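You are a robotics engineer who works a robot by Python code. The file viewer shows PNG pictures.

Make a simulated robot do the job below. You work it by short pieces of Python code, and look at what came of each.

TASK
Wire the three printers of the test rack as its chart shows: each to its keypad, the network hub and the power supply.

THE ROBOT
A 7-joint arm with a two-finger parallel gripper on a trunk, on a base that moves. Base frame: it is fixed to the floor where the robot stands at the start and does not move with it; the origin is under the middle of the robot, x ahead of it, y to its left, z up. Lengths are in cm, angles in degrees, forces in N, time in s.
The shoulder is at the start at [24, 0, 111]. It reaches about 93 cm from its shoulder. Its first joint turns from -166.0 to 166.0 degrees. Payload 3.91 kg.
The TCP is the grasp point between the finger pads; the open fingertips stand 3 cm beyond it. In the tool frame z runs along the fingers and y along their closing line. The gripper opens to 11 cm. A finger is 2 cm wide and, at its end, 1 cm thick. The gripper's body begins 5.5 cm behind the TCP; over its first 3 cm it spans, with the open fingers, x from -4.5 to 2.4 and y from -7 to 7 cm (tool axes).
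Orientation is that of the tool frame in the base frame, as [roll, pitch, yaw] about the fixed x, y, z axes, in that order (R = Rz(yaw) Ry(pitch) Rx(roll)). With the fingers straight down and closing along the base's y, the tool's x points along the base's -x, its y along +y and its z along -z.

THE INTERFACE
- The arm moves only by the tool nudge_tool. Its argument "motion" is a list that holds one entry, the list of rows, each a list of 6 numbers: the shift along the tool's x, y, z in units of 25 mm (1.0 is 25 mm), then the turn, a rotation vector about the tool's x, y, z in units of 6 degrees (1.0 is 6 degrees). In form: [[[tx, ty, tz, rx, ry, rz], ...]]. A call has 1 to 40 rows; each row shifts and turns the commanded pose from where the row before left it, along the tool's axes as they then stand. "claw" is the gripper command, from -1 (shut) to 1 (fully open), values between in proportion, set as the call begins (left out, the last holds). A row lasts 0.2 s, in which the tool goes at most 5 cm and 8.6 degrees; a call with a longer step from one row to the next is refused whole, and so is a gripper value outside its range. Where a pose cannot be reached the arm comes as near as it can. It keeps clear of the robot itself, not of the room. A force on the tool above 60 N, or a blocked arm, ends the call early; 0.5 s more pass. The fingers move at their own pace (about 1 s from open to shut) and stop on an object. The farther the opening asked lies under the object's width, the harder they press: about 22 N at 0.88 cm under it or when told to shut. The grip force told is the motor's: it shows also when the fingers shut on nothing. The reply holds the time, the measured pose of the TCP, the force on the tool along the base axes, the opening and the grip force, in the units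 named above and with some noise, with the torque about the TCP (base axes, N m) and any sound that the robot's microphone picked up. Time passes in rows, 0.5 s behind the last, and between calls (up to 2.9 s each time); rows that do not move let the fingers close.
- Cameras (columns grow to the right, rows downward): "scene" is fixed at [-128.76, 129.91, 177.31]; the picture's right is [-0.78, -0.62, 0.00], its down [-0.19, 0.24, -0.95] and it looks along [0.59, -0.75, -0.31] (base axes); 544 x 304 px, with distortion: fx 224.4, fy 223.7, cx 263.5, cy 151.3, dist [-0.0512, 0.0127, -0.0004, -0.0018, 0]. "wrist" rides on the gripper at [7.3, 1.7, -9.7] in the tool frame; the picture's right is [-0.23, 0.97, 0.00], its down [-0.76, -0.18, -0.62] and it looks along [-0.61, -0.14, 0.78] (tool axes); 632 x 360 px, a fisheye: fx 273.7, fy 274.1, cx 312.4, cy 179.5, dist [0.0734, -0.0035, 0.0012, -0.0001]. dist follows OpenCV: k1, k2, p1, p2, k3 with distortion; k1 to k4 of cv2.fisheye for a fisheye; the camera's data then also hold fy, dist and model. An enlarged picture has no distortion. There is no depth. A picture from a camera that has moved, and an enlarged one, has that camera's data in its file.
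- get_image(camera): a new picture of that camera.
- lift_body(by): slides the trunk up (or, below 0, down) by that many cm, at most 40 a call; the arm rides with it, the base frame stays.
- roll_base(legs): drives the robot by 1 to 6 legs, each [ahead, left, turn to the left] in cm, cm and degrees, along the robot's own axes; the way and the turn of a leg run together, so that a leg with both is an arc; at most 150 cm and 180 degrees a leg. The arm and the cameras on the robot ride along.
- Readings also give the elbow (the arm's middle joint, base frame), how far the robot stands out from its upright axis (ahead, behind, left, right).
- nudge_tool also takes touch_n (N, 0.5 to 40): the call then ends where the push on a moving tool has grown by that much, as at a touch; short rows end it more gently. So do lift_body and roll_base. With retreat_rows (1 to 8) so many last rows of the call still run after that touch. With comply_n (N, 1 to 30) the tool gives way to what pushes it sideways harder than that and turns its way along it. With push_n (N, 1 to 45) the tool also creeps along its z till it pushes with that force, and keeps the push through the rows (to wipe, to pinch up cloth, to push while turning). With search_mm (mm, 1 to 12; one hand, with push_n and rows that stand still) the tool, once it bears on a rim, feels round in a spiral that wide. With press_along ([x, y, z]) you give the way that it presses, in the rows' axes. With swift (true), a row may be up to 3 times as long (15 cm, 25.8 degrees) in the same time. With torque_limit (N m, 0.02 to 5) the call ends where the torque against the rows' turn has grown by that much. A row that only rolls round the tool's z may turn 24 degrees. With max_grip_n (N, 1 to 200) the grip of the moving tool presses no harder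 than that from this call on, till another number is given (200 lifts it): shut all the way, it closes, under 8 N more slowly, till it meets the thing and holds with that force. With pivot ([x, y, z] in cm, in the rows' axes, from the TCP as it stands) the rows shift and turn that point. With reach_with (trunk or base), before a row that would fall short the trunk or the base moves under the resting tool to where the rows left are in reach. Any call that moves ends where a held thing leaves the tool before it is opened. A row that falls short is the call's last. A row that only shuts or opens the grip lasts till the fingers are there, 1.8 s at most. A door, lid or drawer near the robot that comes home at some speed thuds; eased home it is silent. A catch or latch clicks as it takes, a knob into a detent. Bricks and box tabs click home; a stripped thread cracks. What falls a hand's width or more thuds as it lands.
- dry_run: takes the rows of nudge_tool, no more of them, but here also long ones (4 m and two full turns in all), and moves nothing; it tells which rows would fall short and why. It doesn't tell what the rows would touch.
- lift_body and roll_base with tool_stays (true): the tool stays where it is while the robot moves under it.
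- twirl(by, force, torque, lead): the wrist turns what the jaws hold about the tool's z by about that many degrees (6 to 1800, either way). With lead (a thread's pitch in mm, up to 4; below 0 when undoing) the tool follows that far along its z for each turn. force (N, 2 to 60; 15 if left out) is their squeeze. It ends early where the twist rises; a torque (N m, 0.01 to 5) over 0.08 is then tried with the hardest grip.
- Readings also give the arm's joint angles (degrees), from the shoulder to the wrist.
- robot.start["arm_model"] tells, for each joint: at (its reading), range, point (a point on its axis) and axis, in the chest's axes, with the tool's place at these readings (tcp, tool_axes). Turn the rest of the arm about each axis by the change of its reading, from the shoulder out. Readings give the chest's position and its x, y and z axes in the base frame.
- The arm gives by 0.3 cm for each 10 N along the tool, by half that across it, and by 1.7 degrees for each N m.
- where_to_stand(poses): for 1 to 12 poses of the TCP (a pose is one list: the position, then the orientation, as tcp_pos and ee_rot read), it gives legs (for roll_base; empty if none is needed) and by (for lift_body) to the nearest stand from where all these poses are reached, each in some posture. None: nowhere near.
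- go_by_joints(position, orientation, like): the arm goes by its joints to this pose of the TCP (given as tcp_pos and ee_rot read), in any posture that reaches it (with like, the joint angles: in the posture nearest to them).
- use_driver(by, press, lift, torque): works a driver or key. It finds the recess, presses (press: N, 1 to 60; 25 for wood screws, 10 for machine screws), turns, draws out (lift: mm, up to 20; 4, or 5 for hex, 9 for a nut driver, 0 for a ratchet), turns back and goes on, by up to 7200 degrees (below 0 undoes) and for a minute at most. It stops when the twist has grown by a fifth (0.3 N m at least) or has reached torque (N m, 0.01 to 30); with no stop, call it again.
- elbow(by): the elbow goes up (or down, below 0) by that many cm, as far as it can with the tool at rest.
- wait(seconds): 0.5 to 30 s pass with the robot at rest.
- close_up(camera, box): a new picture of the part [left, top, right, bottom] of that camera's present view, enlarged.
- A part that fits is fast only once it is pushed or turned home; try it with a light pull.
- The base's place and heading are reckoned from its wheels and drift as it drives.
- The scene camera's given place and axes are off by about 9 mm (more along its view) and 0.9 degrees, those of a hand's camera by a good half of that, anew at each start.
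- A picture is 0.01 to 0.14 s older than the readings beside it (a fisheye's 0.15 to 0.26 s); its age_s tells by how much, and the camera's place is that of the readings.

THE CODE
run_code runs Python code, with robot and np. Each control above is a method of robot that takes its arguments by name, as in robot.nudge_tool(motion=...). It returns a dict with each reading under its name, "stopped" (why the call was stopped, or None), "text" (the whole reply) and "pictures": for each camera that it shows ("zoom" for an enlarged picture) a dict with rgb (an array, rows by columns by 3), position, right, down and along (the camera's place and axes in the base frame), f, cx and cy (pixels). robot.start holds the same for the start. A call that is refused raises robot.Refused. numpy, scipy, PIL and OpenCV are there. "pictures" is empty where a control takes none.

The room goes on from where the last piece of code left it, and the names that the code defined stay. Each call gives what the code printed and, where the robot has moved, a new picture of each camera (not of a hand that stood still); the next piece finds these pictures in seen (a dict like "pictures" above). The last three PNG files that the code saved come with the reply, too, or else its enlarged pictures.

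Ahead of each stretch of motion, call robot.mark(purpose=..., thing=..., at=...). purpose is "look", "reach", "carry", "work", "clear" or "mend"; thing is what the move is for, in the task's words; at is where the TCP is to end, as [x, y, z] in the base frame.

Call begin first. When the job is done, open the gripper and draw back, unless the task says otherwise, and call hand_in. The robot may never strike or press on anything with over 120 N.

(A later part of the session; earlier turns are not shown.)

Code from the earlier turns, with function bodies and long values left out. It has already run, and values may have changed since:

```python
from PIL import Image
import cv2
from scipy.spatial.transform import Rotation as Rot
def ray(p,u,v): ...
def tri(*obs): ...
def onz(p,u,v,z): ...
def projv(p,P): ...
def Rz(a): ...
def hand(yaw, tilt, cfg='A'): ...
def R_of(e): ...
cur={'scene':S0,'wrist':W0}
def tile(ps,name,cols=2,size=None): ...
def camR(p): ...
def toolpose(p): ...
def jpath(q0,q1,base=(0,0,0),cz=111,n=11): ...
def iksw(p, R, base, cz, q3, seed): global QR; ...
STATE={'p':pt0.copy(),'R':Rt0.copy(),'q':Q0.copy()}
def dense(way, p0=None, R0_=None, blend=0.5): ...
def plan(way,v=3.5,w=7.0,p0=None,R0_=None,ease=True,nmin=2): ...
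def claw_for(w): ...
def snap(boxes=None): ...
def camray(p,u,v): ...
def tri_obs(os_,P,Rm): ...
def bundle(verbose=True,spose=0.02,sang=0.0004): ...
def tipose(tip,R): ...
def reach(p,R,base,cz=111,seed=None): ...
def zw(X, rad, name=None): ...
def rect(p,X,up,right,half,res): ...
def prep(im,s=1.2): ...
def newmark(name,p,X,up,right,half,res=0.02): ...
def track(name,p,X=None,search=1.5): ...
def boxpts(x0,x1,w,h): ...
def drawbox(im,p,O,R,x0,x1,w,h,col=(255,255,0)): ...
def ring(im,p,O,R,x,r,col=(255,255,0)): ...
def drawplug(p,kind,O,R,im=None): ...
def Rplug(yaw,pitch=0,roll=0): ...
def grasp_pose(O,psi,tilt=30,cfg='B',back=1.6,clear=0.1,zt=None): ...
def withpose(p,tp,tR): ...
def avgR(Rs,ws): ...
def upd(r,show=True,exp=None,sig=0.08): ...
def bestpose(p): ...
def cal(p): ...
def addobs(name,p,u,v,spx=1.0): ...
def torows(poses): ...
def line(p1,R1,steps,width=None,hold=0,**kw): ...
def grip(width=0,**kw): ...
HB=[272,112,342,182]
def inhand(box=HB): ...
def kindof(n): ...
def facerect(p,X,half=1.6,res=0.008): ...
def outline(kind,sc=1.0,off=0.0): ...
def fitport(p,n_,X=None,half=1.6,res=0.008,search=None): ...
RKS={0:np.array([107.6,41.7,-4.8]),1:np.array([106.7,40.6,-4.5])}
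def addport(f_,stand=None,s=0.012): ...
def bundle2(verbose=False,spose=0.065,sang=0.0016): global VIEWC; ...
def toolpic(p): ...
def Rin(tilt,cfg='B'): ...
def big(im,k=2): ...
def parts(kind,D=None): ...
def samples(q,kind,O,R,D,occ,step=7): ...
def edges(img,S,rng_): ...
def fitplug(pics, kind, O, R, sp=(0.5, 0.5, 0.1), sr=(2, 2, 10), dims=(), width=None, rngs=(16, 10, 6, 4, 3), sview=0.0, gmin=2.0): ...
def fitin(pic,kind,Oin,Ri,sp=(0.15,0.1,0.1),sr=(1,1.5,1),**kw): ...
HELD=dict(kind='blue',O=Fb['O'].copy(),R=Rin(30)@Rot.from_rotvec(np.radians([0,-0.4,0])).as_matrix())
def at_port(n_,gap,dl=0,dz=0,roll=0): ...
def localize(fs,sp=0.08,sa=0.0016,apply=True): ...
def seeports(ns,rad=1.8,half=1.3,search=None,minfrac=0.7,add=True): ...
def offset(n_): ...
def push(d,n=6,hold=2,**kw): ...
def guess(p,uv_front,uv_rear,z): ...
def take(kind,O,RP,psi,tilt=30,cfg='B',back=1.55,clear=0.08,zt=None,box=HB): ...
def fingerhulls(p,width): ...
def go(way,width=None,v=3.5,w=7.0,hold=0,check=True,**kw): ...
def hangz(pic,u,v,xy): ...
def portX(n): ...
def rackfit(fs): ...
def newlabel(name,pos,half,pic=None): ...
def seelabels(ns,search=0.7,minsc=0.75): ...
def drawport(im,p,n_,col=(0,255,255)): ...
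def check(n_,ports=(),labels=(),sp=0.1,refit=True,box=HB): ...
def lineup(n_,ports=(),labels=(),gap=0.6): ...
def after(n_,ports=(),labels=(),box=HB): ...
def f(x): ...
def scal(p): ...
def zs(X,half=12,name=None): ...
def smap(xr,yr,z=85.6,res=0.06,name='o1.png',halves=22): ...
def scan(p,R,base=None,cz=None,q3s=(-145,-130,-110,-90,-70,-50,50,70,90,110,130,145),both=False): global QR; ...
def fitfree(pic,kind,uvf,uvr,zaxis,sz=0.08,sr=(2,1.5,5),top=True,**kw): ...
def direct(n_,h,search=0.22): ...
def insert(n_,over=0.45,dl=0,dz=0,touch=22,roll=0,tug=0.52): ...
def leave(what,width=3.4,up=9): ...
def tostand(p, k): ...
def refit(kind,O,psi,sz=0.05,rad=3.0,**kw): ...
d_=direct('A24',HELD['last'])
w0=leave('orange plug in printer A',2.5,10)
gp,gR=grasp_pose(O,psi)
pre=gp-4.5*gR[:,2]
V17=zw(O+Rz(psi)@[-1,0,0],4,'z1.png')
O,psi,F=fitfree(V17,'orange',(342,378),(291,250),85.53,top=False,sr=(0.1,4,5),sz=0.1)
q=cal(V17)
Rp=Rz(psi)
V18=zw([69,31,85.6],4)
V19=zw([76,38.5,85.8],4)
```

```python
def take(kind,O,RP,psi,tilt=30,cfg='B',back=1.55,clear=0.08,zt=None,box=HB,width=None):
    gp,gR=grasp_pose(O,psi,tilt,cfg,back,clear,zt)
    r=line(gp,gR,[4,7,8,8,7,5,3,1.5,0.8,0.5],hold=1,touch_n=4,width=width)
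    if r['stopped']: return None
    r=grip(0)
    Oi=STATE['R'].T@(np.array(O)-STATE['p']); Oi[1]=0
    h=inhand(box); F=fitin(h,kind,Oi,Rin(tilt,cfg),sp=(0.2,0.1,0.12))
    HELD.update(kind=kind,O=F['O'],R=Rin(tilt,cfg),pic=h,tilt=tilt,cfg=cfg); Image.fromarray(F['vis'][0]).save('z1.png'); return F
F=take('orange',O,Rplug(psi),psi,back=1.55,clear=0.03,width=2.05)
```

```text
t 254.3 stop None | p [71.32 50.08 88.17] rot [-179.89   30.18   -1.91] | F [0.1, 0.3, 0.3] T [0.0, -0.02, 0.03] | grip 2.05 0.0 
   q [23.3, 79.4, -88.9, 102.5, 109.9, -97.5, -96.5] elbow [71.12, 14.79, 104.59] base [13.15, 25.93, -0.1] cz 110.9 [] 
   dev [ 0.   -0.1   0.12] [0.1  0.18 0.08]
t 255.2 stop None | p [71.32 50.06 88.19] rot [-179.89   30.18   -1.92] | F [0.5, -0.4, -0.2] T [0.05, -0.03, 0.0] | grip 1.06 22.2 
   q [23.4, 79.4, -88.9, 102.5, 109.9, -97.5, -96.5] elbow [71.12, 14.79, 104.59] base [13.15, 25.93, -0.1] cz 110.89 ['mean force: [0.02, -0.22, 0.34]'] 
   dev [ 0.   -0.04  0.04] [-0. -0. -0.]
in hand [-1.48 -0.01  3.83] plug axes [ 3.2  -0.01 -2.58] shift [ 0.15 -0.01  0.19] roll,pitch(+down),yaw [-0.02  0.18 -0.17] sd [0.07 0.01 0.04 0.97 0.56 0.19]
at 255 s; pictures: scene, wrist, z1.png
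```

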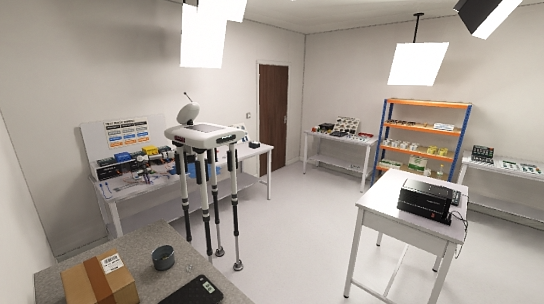

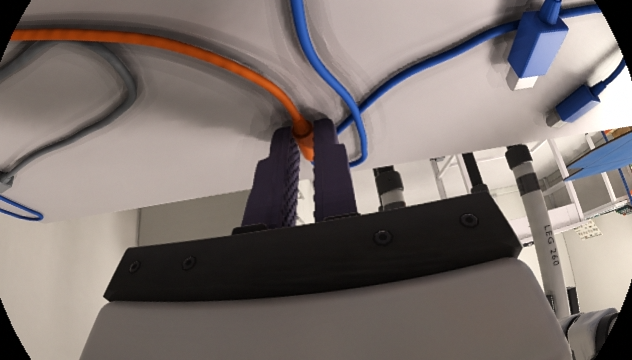

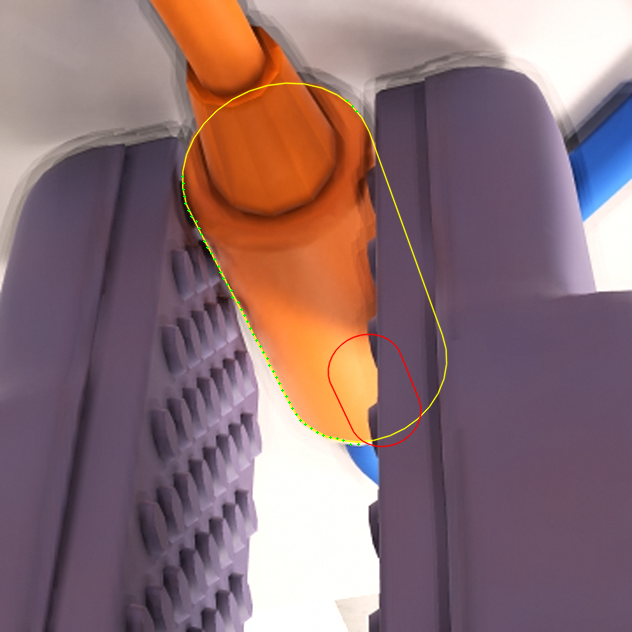

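```python
robot.mark(purpose='carry',thing='orange cable of printer A to POWER 1',at=[float(x) for x in at_port('P1',0)[0]])
p=STATE['p']; p1,R1=at_port('P1',4.5,0,1.5)
r=go([(p+[1,1,8],hand(170,28,'B'),0.4),([78,54,116],hand(80,38,'B')),([86,42,128],hand(5,48,'B')),([90,31.5,116],hand(-4,35,'B')),(p1,R1)],v=3.2,w=7.5,hold=1)
h=inhand(); Fb=fitin(h,'orange',HELD['O'],Rin(30),sp=(0.2,0.1,0.1)); tile([F['vis'][0],Fb['vis'][0]],'z1.png'); za=zs([90,45,92],28,'z2.png')
```

```text
t 262.9 stop None | p [ 97.77  30.51 104.59] rot [-179.51   30.23  175.77] | F [-0.6, -0.3, 0.4] T [0.01, -0.02, -0.01] | grip 1.06 22.5 
   q [43.9, 96.4, -78.9, 99.8, 71.8, -85.1, 60.2] elbow [65.6, 3.74, 115.7] base [13.15, 25.93, -0.1] cz 111.05 [] 
   dev [-0.15  0.03  0.06] [-0.44 -0.19 -0.14]
in hand [-1.5   0.02  3.83] plug axes [ 3.21  0.02 -2.57] shift [0.02 0.03 0.01] roll,pitch(+down),yaw [ 0.01 -0.82  0.79] sd [0.07 0.01 0.03 0.97 0.56 0.19]
at 263 s; pictures: scene, wrist, z1.png, z2.png
```

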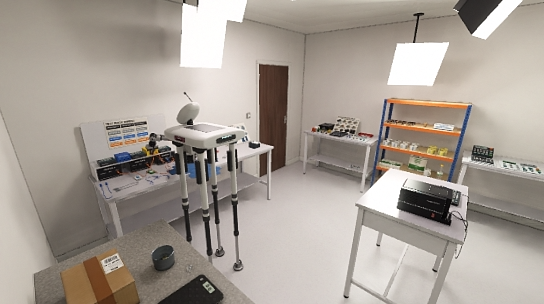

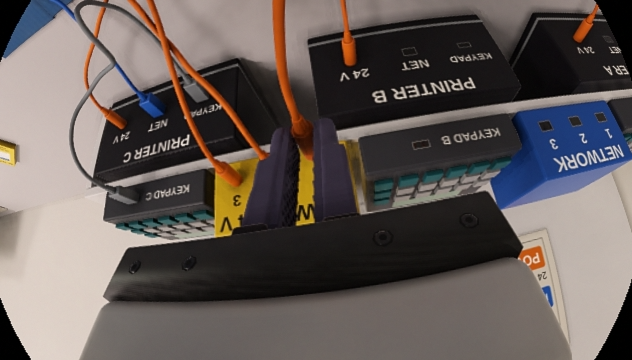

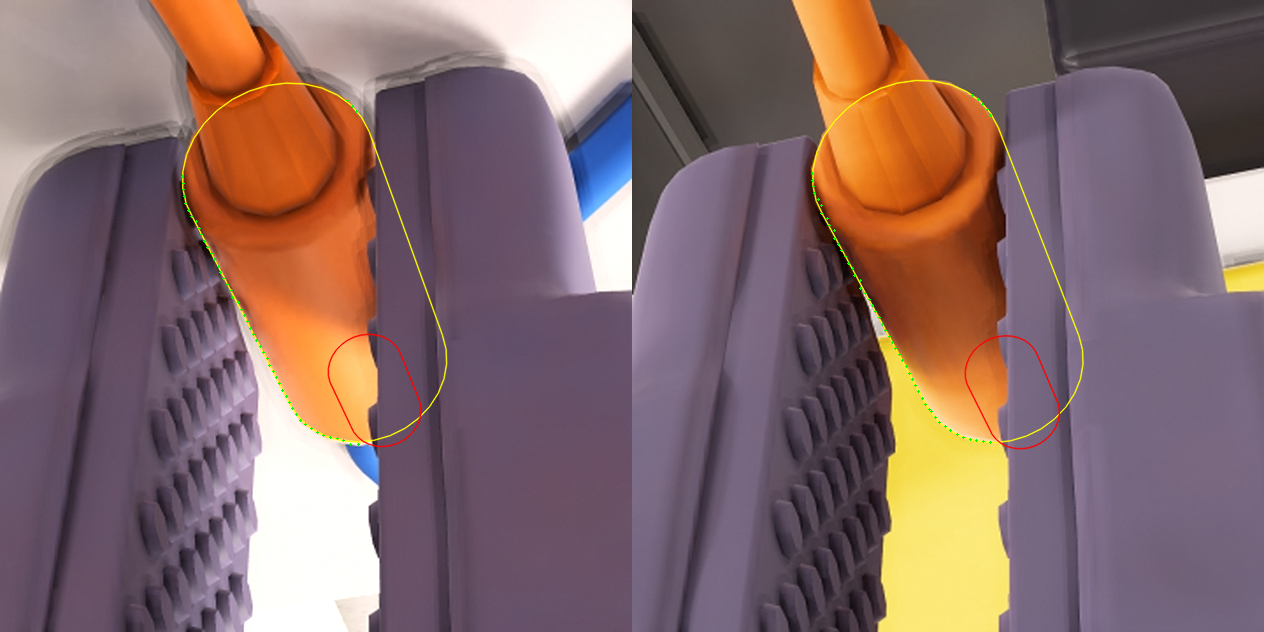

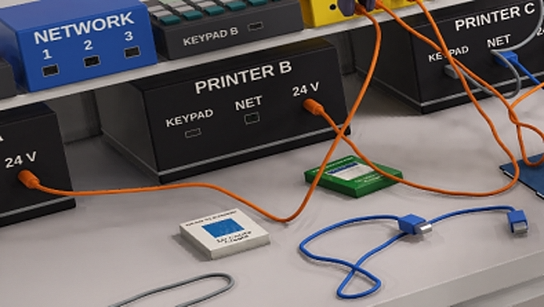

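```python
HELD['O']=Fb['O']; HELD['R']=Rin(30)@Rot.from_rotvec(np.radians([0,Fb['x'][4]*0.5,0])).as_matrix()
good,vis=seeports(['Bn','KB','N3']); fs,_=seelabels(['tB24','tC24']); localize(good+fs)
p1,R1=at_port('P1',0.6,0.08)
r=line(p1,R1,[2,4,5,5,4,3,2,1],hold=2); check('P1',['KB','Bn','N3'],['tB24','tC24']); d_=direct('P1',HELD['last'])
```

```text
Bn [ 0.03 -0.13] scale 0.989 frac 1.00
  KB [ 0.04 -0.06] scale 1.004 frac 1.00
  N3 [-0.02 -0.04] scale 0.986 frac 1.00
   tB24 [ 0.05 -0.13] score 0.99
   tC24 [ 0.41 -0.22] score 0.98
localize: dp [ 0.17  0.04 -0.01] dr [-0.01 -0.02  0.16] res [0.3 0.2 0.1 0.6 0.7]
t 265.0 stop None | p [101.7   30.25 103.08] rot [179.58  29.46 175.34] | F [0.5, -0.5, 0.3] T [-0.02, -0.03, -0.03] | grip 1.06 22.5 
   q [40.4, 94.9, -80.6, 91.1, 71.1, -82.2, 55.6] elbow [66.89, 5.13, 114.66] base [13.15, 25.93, -0.1] cz 111.04 ['mean force: [0.0, 0.21, -0.08]'] 
   dev [-0.17  0.03  0.05] [ 0.37  0.1  -0.11]
  KB [-0.07 -0.03] scale 1.003 frac 1.00
  Bn [-0.09 -0.12] scale 0.990 frac 1.00
  N3 [-0.14  0.  ] scale 0.989 frac 1.00
   tB24 [-0.04 -0.11] score 0.99
   tC24 [ 0.38 -0.24] score 0.97
localize: dp [ 0.17 -0.03 -0.04] dr [-0.05 -0.01  0.15] res [0.  0.3 0.  0.4 0.6]
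in hand [-1.51  0.02  3.84] plug axes [ 3.21  0.02 -2.6 ] shift [ 0.01 -0.   -0.  ] roll,pitch(+down),yaw [-0.03 -0.69  0.84] sd [0.05 0.01 0.03 0.98 0.51 0.19]
nose - port (in,left,up) [-0.51  0.09 -0.02] angles [ 0.32 -0.58  0.04]
direct: port is left -0.005 up 0.000 of the model; points 14, seen 1.00
at 265 s; pictures: scene, wrist, z1.png
```

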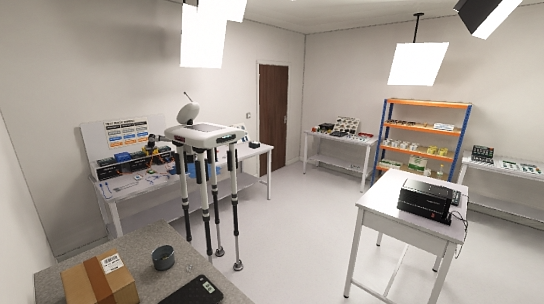

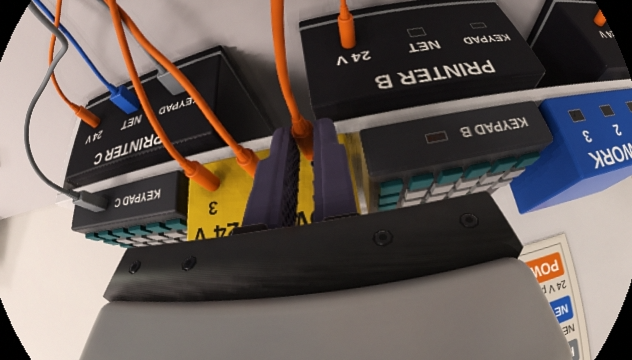

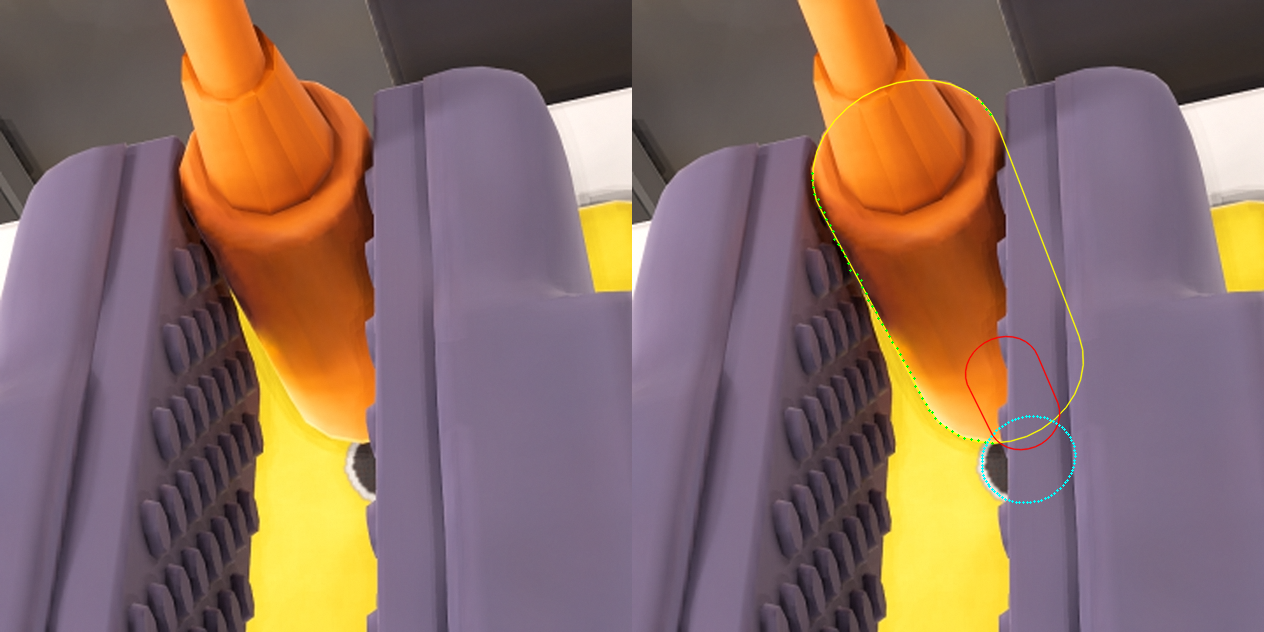

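```python
r=insert('P1',dl=d_[0]-0.01,dz=d_[1],over=0.42,tug=0.56); after('P1',['KB','Bn'],['tB24'])
ps=smap((60,105),(22,72),z=85.6,res=0.055); za=zs([72,38,86],12,'z2.png')
```

```text
nose - port (in,left,up) [-0.51  0.09 -0.02] angles [ 0.32 -0.58  0.04]
t 268.0 stop None | p [103.23  30.02 103.09] rot [-179.9    28.36  175.57] | F [-9.3, 0.2, -0.8] T [0.07, 0.19, 0.02] | grip 1.06 22.2 
   q [38.1, 94.9, -80.5, 86.1, 71.7, -82.5, 52.6] elbow [67.56, 6.54, 114.79] base [13.15, 25.93, -0.1] cz 111.05 ['mean force: [-8.83, 0.4, -0.87]', 'heard: snap'] 
   dev None None
nose - port (in,left,up) [ 0.81 -0.04 -0.05] angles [-0.09  0.55 -0.13]
t 268.9 stop None | p [103.15  29.92 103.09] rot [-179.97   29.33  175.7 ] | F [7.0, 1.6, 1.0] T [0.01, -0.18, 0.03] | grip 1.06 22.2 
   q [38.7, 94.7, -80.4, 87.4, 70.8, -82.0, 53.2] elbow [67.58, 6.2, 114.68] base [13.16, 25.93, -0.1] cz 111.04 ['mean force: [5.47, 1.34, -0.31]'] 
   dev None None
  KB [ 0.05 -0.14] scale 1.004 frac 1.00
  Bn [ 0.04 -0.29] scale 0.996 frac 1.00
   tB24 [ 0.11 -0.25] score 0.99
localize: dp [0.19 0.11 0.03] dr [ 0.05 -0.05 -0.  ] res [0.2 0.2 0.1]
in hand [-1.47  0.01  3.83] plug axes [ 3.14  0.01 -2.65] shift [-0.04 -0.01 -0.01] roll,pitch(+down),yaw [0.08 1.21 0.45] sd [0.07 0.01 0.03 0.96 0.59 0.21]
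body front - port [ 0.01 -0.02  0.04]
at 269 s; pictures: scene, wrist, z1.png, o1.png, z2.png
```

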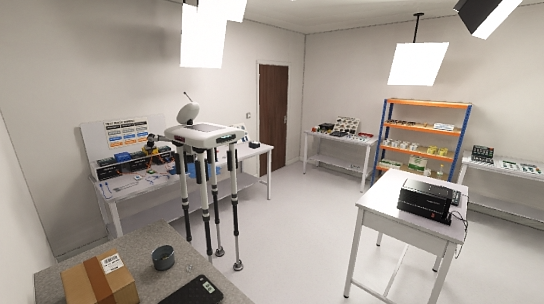

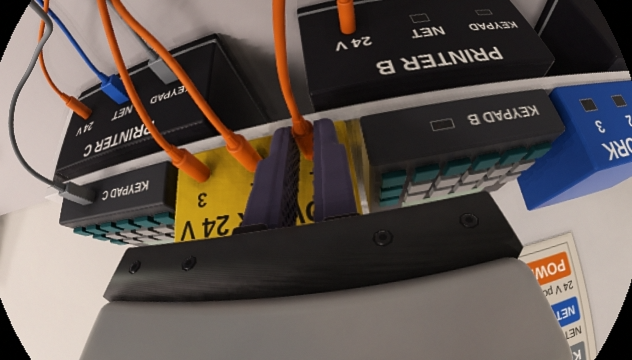

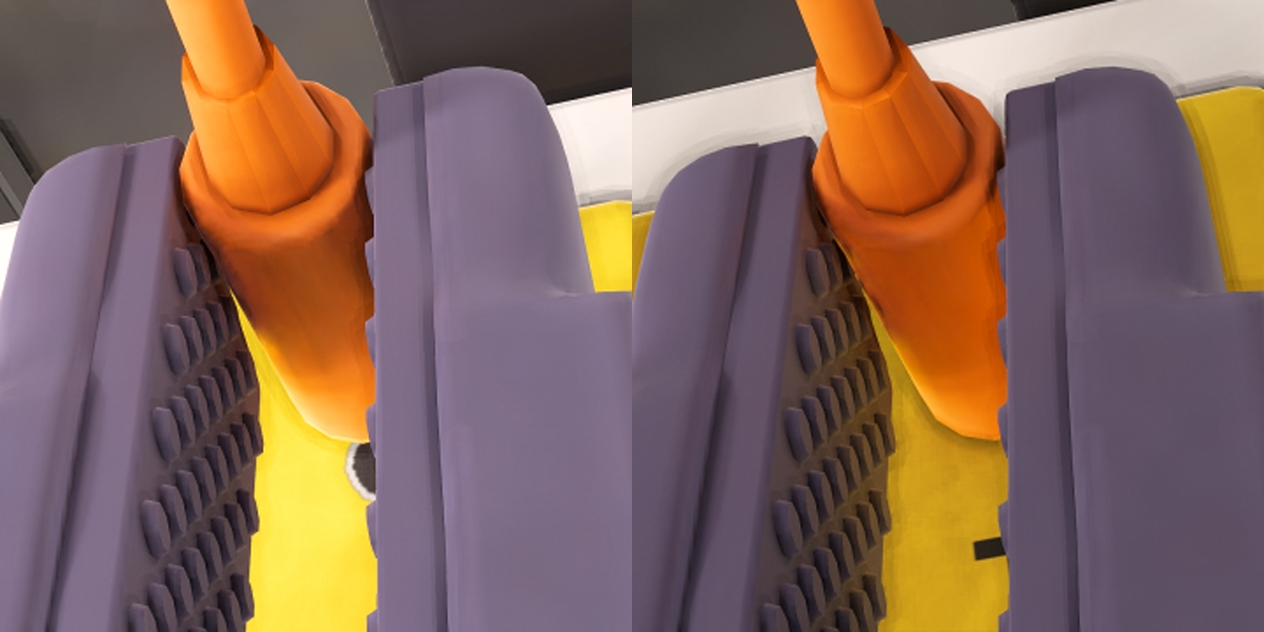

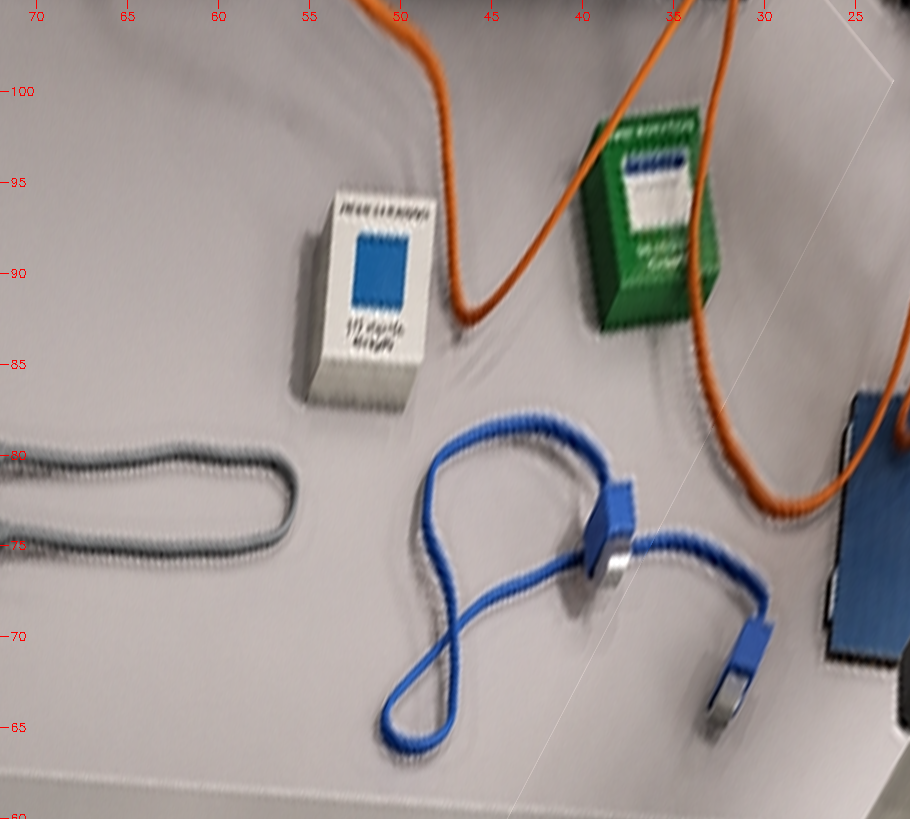

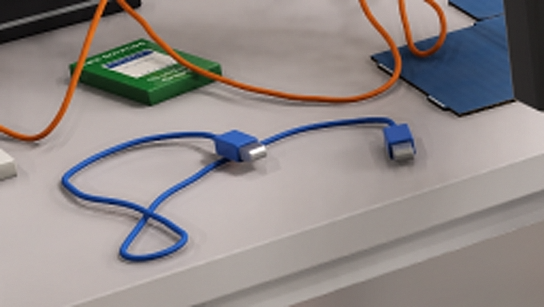

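```python
Xp,psiX,l=guess(V19,(196,388),(249,250),86.5); print(Xp,psiX,l)
FX=fitplug([cal(V19)],'blue',Xp-[0,0,0.65],Rplug(psiX),sp=(0.6,0.6,0.4),sr=(10,10,8),rngs=(22,16,10,6,4,3))
Yp,psiY,l=guess(V19,(372,497),(490,408),86.22); print(Yp,psiY,l)
FY=fitplug([cal(V19)],'blue',Yp-[0,0,0.62],Rplug(psiY),sp=(0.6,0.6,0.06),sr=(2,2,8),rngs=(22,16,10,6,4,3))
def ypr(R): a=Rot.from_matrix(R).as_euler('ZYX',degrees=True); return np.array([a[0],-a[1],a[2]])
for F_ in (FX,FY): print(F_['O'],'yaw,pitch(up),roll',ypr(F_['R']),F_['sd'][:6])
tile(FX['vis']+FY['vis'],'z1.png')
```

```text
[73.6  39.03 86.5 ] -176.1242622276193 2.7346828708963855
[67.42 32.23 86.22] 159.60193709782138 2.7362757287909676
[73.39 38.89 85.75] yaw,pitch(up),roll [-175.65    1.07    0.36] [0.04 0.02 0.04 1.1  0.64 0.44]
[67.28 32.18 85.57] yaw,pitch(up),roll [157.15   0.7   -3.78] [0.06 0.09 0.05 0.94 0.63 1.15]
at 269 s; pictures: z1.png
```

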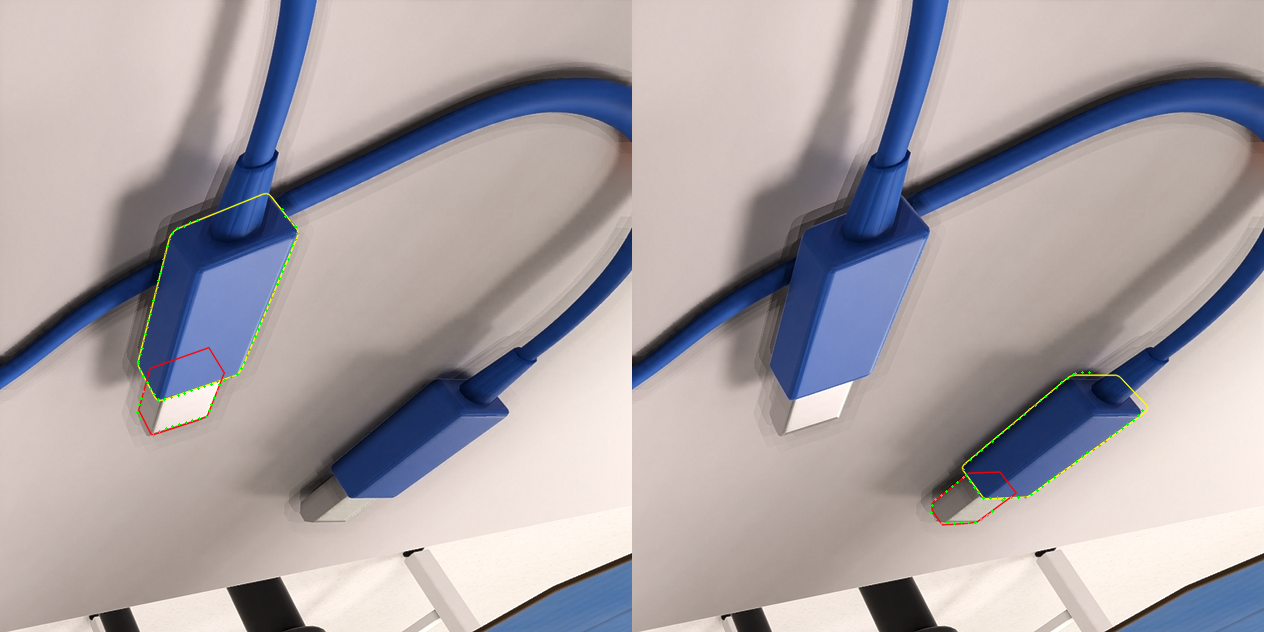

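```python
zq=zs([92,40,93],15,'z2.png')
def mask(im,kind):
    hsv=cv2.cvtColor(im,cv2.COLOR_RGB2HSV)
    if kind=='orange': return (hsv[...,0]>3)&(hsv[...,0]<17)&(hsv[...,1]>150)&(hsv[...,2]>70)
    if kind=='blue': return (hsv[...,0]>104)&(hsv[...,0]<118)&(hsv[...,1]>150)&(hsv[...,2]>60)
m=mask(zq['rgb'],'orange'); q=cal(cur['wrist'])
for uv in [(286,90),(281,60),(279,30),(278,3)]:
    o,d=ray(q,*uv); ts=np.arange(5,30,0.1); P=o+ts[:,None]*d; u,ok=projv(zq,P); u=np.round(u).astype(int)
    hit=[P[i] for i in range(len(ts)) if ok[i] and m[u[i,1],u[i,0]]]; print(uv,np.array(hit)[::2].round(1).tolist())
```

```text
(286, 90) [[108.6, 27.8, 93.0], [108.8, 27.7, 92.8], [108.9, 27.7, 92.7], [109.1, 27.6, 92.6], [109.2, 27.6, 92.4], [109.4, 27.6, 92.3], [109.5, 27.5, 92.2], [109.6, 27.5, 92.0], [109.8, 27.4, 91.9], [109.9, 27.4, 91.8], [110.1, 27.3, 91.6], [110.2, 27.3, 91.5], [110.3, 27.3, 91.4], [110.5, 27.2, 91.2], [110.6, 27.2, 91.1], [110.8, 27.1, 91.0], [110.9, 27.1, 90.8], [111.1, 27.0, 90.7], [111.2, 27.0, 90.6], [111.3, 26.9, 90.4], [111.5, 26.9, 90.3], [111.6, 26.9, 90.2], [111.8, 26.8, 90.0], [111.9, 26.8, 89.9], [112.1, 26.7, 89.8], [112.3, 26.7, 89.6], [112.4, 26.6, 89.4]]
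(281, 60) [[99.7, 30.4, 99.6], [100.8, 30.1, 98.3], [101.0, 30.0, 98.1], [101.1, 30.0, 98.0], [101.2, 29.9, 97.8], [101.4, 29.9, 97.7], [101.5, 29.9, 97.5], [101.6, 29.8, 97.4], [101.7, 29.8, 97.2], [101.9, 29.7, 97.1], [102.0, 29.7, 96.9], [102.1, 29.6, 96.8], [102.2, 29.6, 96.6], [102.4, 29.6, 96.5], [102.5, 29.5, 96.3], [102.6, 29.5, 96.2], [102.8, 29.4, 96.0], [102.9, 29.4, 95.9], [103.0, 29.4, 95.7], [103.1, 29.3, 95.6], [103.3, 29.3, 95.4], [103.4, 29.2, 95.3], [103.5, 29.2, 95.1], [103.6, 29.2, 95.0], [103.8, 29.1, 94.8]]
(279, 30) [[97.7, 31.1, 100.3], [97.8, 31.0, 100.2], [97.9, 31.0, 100.0], [98.0, 31.0, 99.9], [98.2, 30.9, 99.7], [98.3, 30.9, 99.5], [98.4, 30.9, 99.4], [98.5, 30.8, 99.2], [98.6, 30.8, 99.0], [98.7, 30.7, 98.9], [98.8, 30.7, 98.7], [98.9, 30.7, 98.6], [99.1, 30.6, 98.4], [99.2, 30.6, 98.2], [99.3, 30.6, 98.1], [99.4, 30.5, 97.9], [99.5, 30.5, 97.8], [99.6, 30.5, 97.6], [99.7, 30.4, 97.4]]
(278, 3) [[96.5, 31.5, 100.7], [96.6, 31.5, 100.5], [96.7, 31.4, 100.3], [96.8, 31.4, 100.2], [96.9, 31.4, 100.0], [97.0, 31.3, 99.8], [97.1, 31.3, 99.7], [97.2, 31.3, 99.5], [97.3, 31.2, 99.3], [97.4, 31.2, 99.1], [97.5, 31.2, 99.0], [97.6, 31.2, 98.8]]
at 269 s; pictures: z2.png
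```

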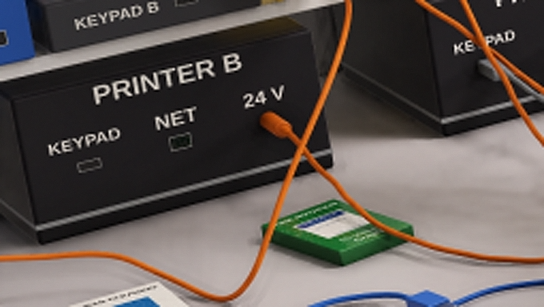

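```python
w0=leave('orange plug in POWER 1',3.0,9)
robot.mark(purpose='reach',thing='blue network cable for printer B',at=[76,39,88.5])
r=go([w0,([87,33,111],hand(20,28,'B')),([77,36,103],hand(75,24,'B'))],v=3.6,w=8)
zq=zs([92,42,92],17,'z2.png'); V20=zw([92,41,91],12,'z1.png')
```

```text
t 270.1 stop None | p [103.26  30.02 103.11] rot [-180.     29.43  175.72] | F [-0.4, 0.9, 0.0] T [0.0, 0.01, 0.03] | grip 2.98 0.1 
   q [38.9, 94.6, -80.4, 87.6, 70.7, -81.9, 53.3] elbow [67.15, 6.02, 114.51] base [13.15, 25.93, -0.1] cz 111.04 ['mean force: [0.43, 0.15, 0.21]'] 
   dev [-0.26 -0.03 -0.04] [-0.04 -0.05  0.03]
t 273.6 stop None | p [ 76.63  36.14 103.36] rot [ 179.5    23.72 -105.4 ] | F [0.7, -0.2, 0.4] T [-0.01, -0.01, 0.0] | grip 2.98 0.2 
   q [55.4, 82.9, -67.0, 125.7, 100.1, -89.1, -4.0] elbow [59.96, -2.02, 107.55] base [13.15, 25.93, -0.1] cz 110.81 [] 
   dev [-0.37  0.14  0.36] [-0.15  0.51 -0.2 ]
at 274 s; pictures: scene, wrist, z2.png, z1.png
```

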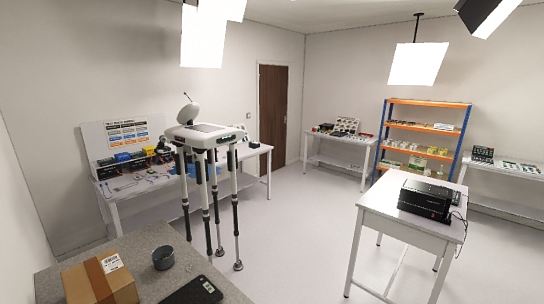

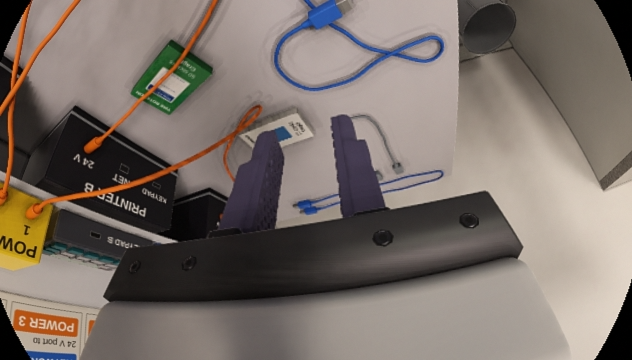

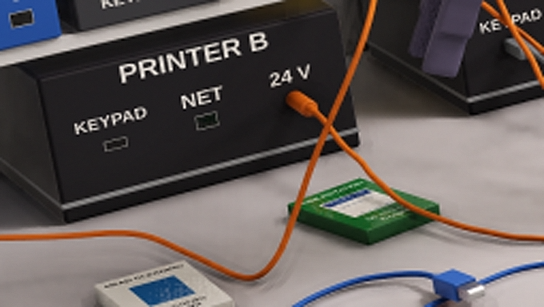

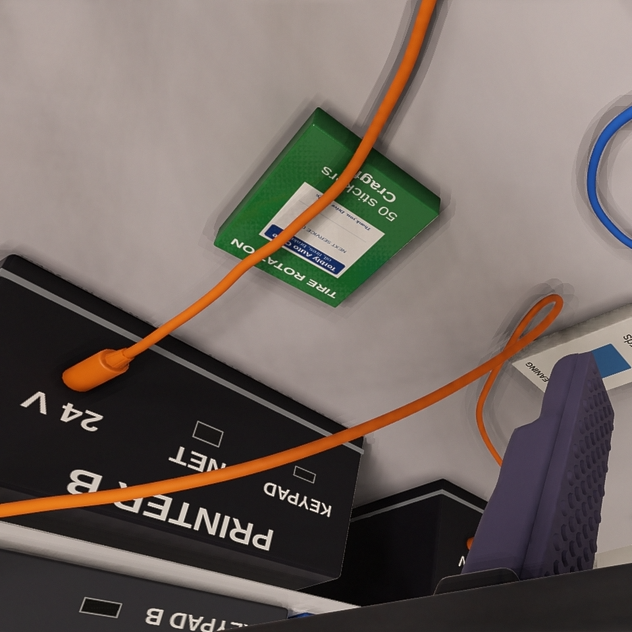

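```python
q=cal(V20); sp_=np.array([(374,0),(362,40),(345,85),(328,125),(310,170),(297,210),(285,245),(272,268),(256,277),(225,270),(190,253),(150,236),(100,233),(50,237),(0,237)],float)
SPD=np.vstack([np.linspace(sp_[i],sp_[i+1],12) for i in range(8)])
for uv in [(0,510),(100,498),(200,480),(300,453),(400,413),(470,378),(520,345),(555,303)]:
    best=min(((tri((q,*uv),(zq,*s_))) for s_ in SPD),key=lambda t:t[1][0]); print(uv,best)
```

```text
(0, 510) (array([96.67, 31.84, 99.88]), [0.66, 0.66])
(100, 498) (array([ 93.79,  33.01, 100.4 ]), [0.21, 0.21])
(200, 480) (array([ 91.39,  34.33, 100.28]), [0.02, 0.02])
(300, 453) (array([89.41, 35.95, 99.32]), [0.04, 0.04])
(400, 413) (array([87.84, 38.19, 97.14]), [0.01, 0.01])
(470, 378) (array([86.86, 40.42, 94.6 ]), [0.02, 0.02])
(520, 345) (array([86.07, 42.42, 91.92]), [0.02, 0.02])
(555, 303) (array([85.98, 44.91, 87.42]), [0.0, 0.0])
at 274 s; pictures: none, as the robot has not moved
```

```python
V21=zw([74.8,39,86],3.5)
FX=fitplug([cal(V19),cal(V21)],'blue',[73.45,38.9,85.95],Rplug(-175.7),sp=(0.6,0.6,0.4),sr=(10,10,8),rngs=(30,22,16,10,6,4,3),sview=0.1)
print(FX['O'],ypr(FX['R']),FX['V'],FX['sd'][:6]); v0=FX['vis'][1]
O=FX['O']+FX['V'][1]; psi=ypr(FX['R'])[0]
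gp,gR=grasp_pose(O,psi,tilt=10,back=1.45,clear=0.1,zt=O[2]-0.65); pre=gp+[0,0,4.2]
r=go([([75.5,38.5,98],hand(140,12,'B')),(pre,gR)],v=2.5,w=8,hold=1,width=3.2)
V22=zw(O+Rz(psi)@[-1,0,0],3.0)
FX=fitplug([cal(V22),cal(V21),cal(V19)],'blue',O,FX['R'],sp=(0.5,0.5,0.3),sr=(5,5,5),rngs=(26,16,10,6,4,3),sview=0.1,width=[3.2,None,None])
print(FX['O'],ypr(FX['R']),FX['V'],FX['sd'][:6]); tile(FX['vis'][:2],'z1.png')
```

```text
[73.2  38.9  85.88] [-176.29    2.35   -1.96] [[ 0.13 -0.04 -0.17]
 [-0.14  0.04  0.17]] [0.07 0.07 0.07 0.6  0.23 0.13]
t 277.3 stop None | p [75.11 39.08 92.74] rot [179.86  10.11   3.58] | F [-0.1, 0.8, -0.2] T [0.0, -0.02, -0.02] | grip 3.18 0.1 
   q [40.2, 85.1, -84.4, 117.1, 97.9, -100.1, -105.8] elbow [67.03, 5.27, 108.38] base [13.15, 25.93, -0.1] cz 111.3 [] 
   dev [ 0.09  0.01 -0.1 ] [-0.14  0.1  -0.1 ]
[73.21 38.92 85.88] [-176.35    2.17    1.05] [[-0.01 -0.01  0.01]
 [-0.14  0.05  0.12]
 [ 0.15 -0.04 -0.14]] [0.06 0.06 0.06 0.25 0.18 0.08]
at 277 s; pictures: scene, wrist, z1.png
```

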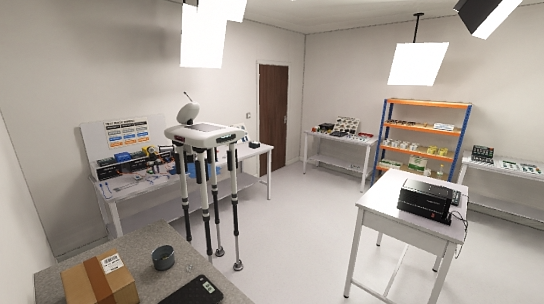

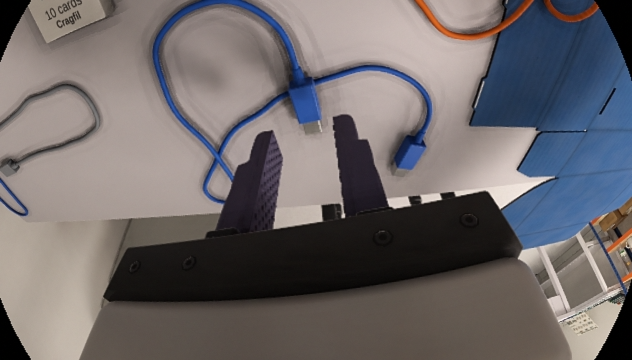

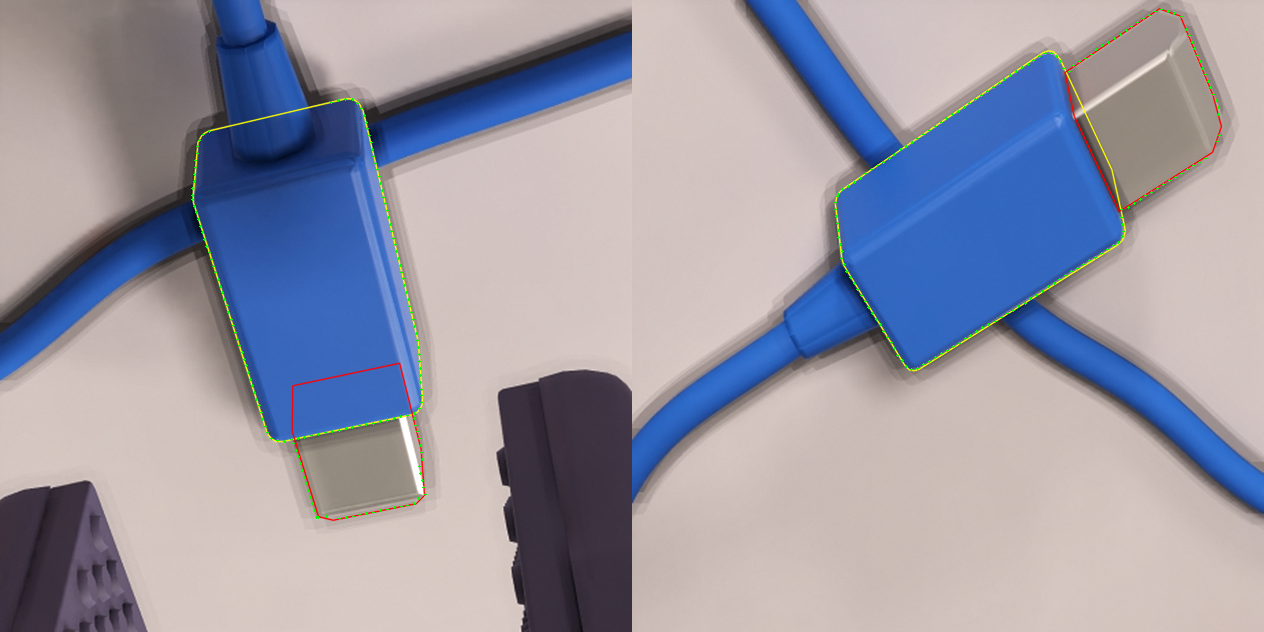

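```python
O=FX['O']+FX['V'][0]; psi=ypr(FX['R'])[0]
gR=hand(psi,12,'B'); T=O+Rz(psi)@[-1.5,0,0]; T[2]=85.55; gp=tipose(T,gR)
r=line(gp,gR,[4,7,8,8,7,5,3,1.5,0.8,0.5],hold=1,touch_n=4)
assert not r['stopped']
r=grip(0)
Oi=STATE['R'].T@(O-STATE['p']); Oi[1]=0
h=inhand(); F=fitin(h,'blue',Oi,Rin(10),sp=(0.2,0.1,0.15),sr=(1,2.5,1)); HELD.update(kind='blue',O=F['O'],R=Rin(10)@Rot.from_rotvec(np.radians([0,F['x'][4],0])).as_matrix(),pic=h); tile(F['vis'],'z1.png',1)
```

```text
t 280.1 stop None | p [75.37 39.06 88.5 ] rot [-179.79   12.04    3.64] | F [-0.3, 0.0, -0.1] T [0.0, 0.02, 0.0] | grip 3.18 0.1 
   q [40.4, 81.9, -89.1, 115.4, 94.6, -97.9, -107.8] elbow [66.48, 5.48, 106.37] base [13.15, 25.93, -0.1] cz 111.27 [] 
   dev [0.09 0.03 0.02] [ 0.2   0.05 -0.06]
t 280.9 stop None | p [75.39 39.05 88.49] rot [-179.92   12.01    3.56] | F [0.1, -1.0, 1.7] T [-0.06, -0.03, -0.01] | grip 1.51 22.5 
   q [40.3, 81.9, -89.2, 115.4, 94.5, -97.9, -107.8] elbow [66.48, 5.48, 106.37] base [13.15, 25.92, -0.1] cz 111.28 ['mean force: [-0.13, -0.65, 1.72]'] 
   dev [ 0.03 -0.02 -0.03] [-0.13 -0.03 -0.05]
in hand [-1.46 -0.01  2.85] plug axes [ 1.93 -0.01 -2.56] shift [-0.16 -0.01  0.11] roll,pitch(+down),yaw [-0.39  1.09 -0.28] sd [0.02 0.   0.02 0.29 0.2  0.1 ]
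at 281 s; pictures: scene, wrist, z1.png
```

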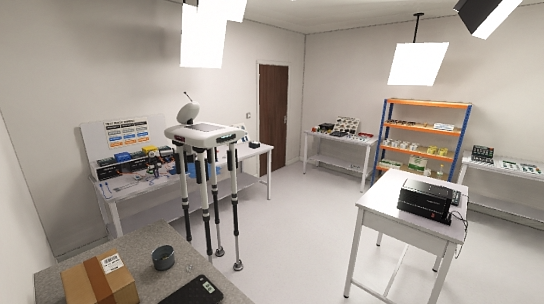

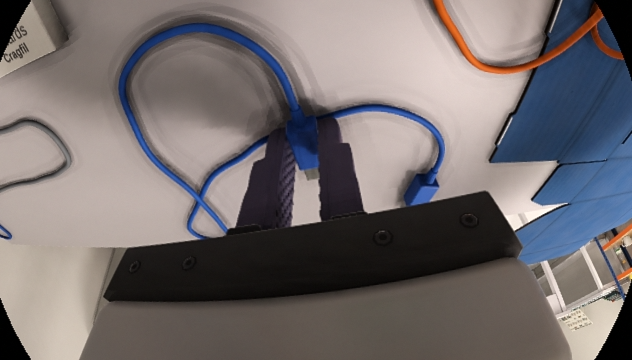

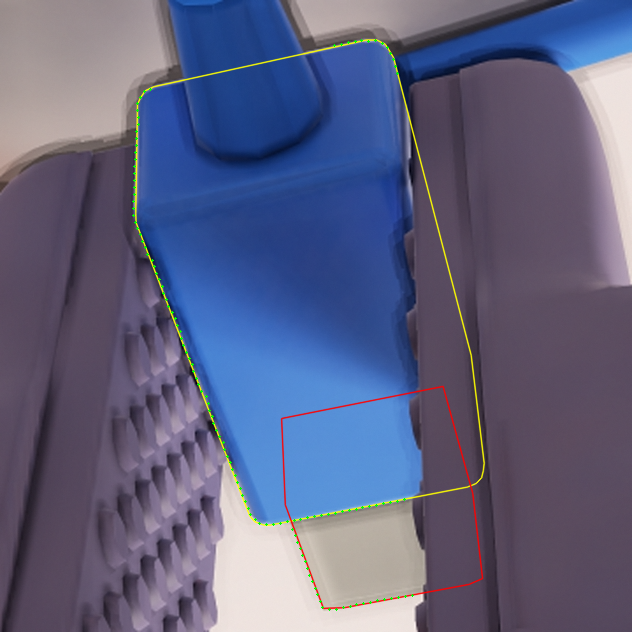

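```python
robot.mark(purpose='carry',thing='blue network cable of printer B to NETWORK 1',at=[104,58.3,103])
p=STATE['p']
r=go([(p+[-0.5,0.5,11],hand(178,10,'B'),0.4),([76,42,110],hand(90,20,'B')),([81,41,117],hand(0,30,'B'))],v=3.0,w=8)
za=zs([80,42,95],26,'z2.png')
r=robot.roll_base(legs=[[6.8,16,0]]); upd(r); STAND=4; RKS[4]=RKS[3].copy()
p1,R1=at_port('N1',6,0,2.5)
r=go([(p1,R1)],v=2.8,w=6,hold=1)
good,vis=seeports(['N2','N3','An','Ak','KA','Bk'],half=2.2,rad=2.8,add=False)
h=inhand([272,108,348,184]); Fb=fitin(h,'blue',HELD['O'],HELD['R'],sp=(0.2,0.1,0.1)); tile(vis+Fb['vis'],'z1.png',4,350); zb=zs([85,45,92],28,'z3.png')
```

```text
t 287.1 stop None | p [ 80.93  40.88 117.  ] rot [ 179.82   30.37 -179.85] | F [0.2, -0.1, -0.8] T [0.0, 0.0, -0.01] | grip 1.52 22.3 
   q [42.6, 113.3, -64.6, 117.4, 92.5, -94.5, 78.8] elbow [62.96, 6.38, 126.58] base [13.15, 25.93, -0.1] cz 111.21 [] 
   dev [-0.09 -0.15  0.  ] [ 0.16 -0.37  0.24]
t 289.2 stop None | p [ 87.94  56.73 116.94] rot [ 179.99   30.01 -179.79] | F [0.3, 0.0, -1.4] T [0.0, 0.02, -0.01] | grip 1.51 22.3 
   q [42.5, 113.3, -64.7, 117.1, 92.8, -94.7, 78.5] elbow [70.14, 21.89, 126.52] base [19.67, 42.34, -0.4] cz 111.14 [] 
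   dev None None
t 291.7 stop None | p [ 99.27  58.53 105.44] rot [179.98  11.31 175.62] | F [-0.3, -0.4, -0.2] T [-0.01, -0.03, -0.02] | grip 1.51 21.9 
   q [28.2, 103.4, -82.0, 90.3, 93.1, -93.4, 67.2] elbow [76.35, 28.35, 120.14] base [19.68, 42.37, -0.4] cz 111.09 [] 
   dev [-0.14  0.1  -0.04] [-0.   -0.22 -0.04]
  N2 [ 0.13 -0.06] scale 1.001 frac 0.15
  N3 [0.13 0.78] scale 1.017 frac 0.30
  An [ 0.15 -0.07] scale 0.984 frac 1.00
  Ak [ 0.16 -0.03] scale 0.990 frac 1.00
  KA [0.13 0.05] scale 0.993 frac 1.00
  Bk [ 0.21 -0.17] scale 0.999 frac 1.00
in hand [-1.47 -0.02  2.9 ] plug axes [ 2.   -0.02 -2.56] shift [ 0.02 -0.01 -0.04] roll,pitch(+down),yaw [-0.03 -0.21  0.24] sd [0.02 0.   0.02 0.3  0.21 0.09]
at 292 s; pictures: scene, wrist, z2.png, z1.png, z3.png
```

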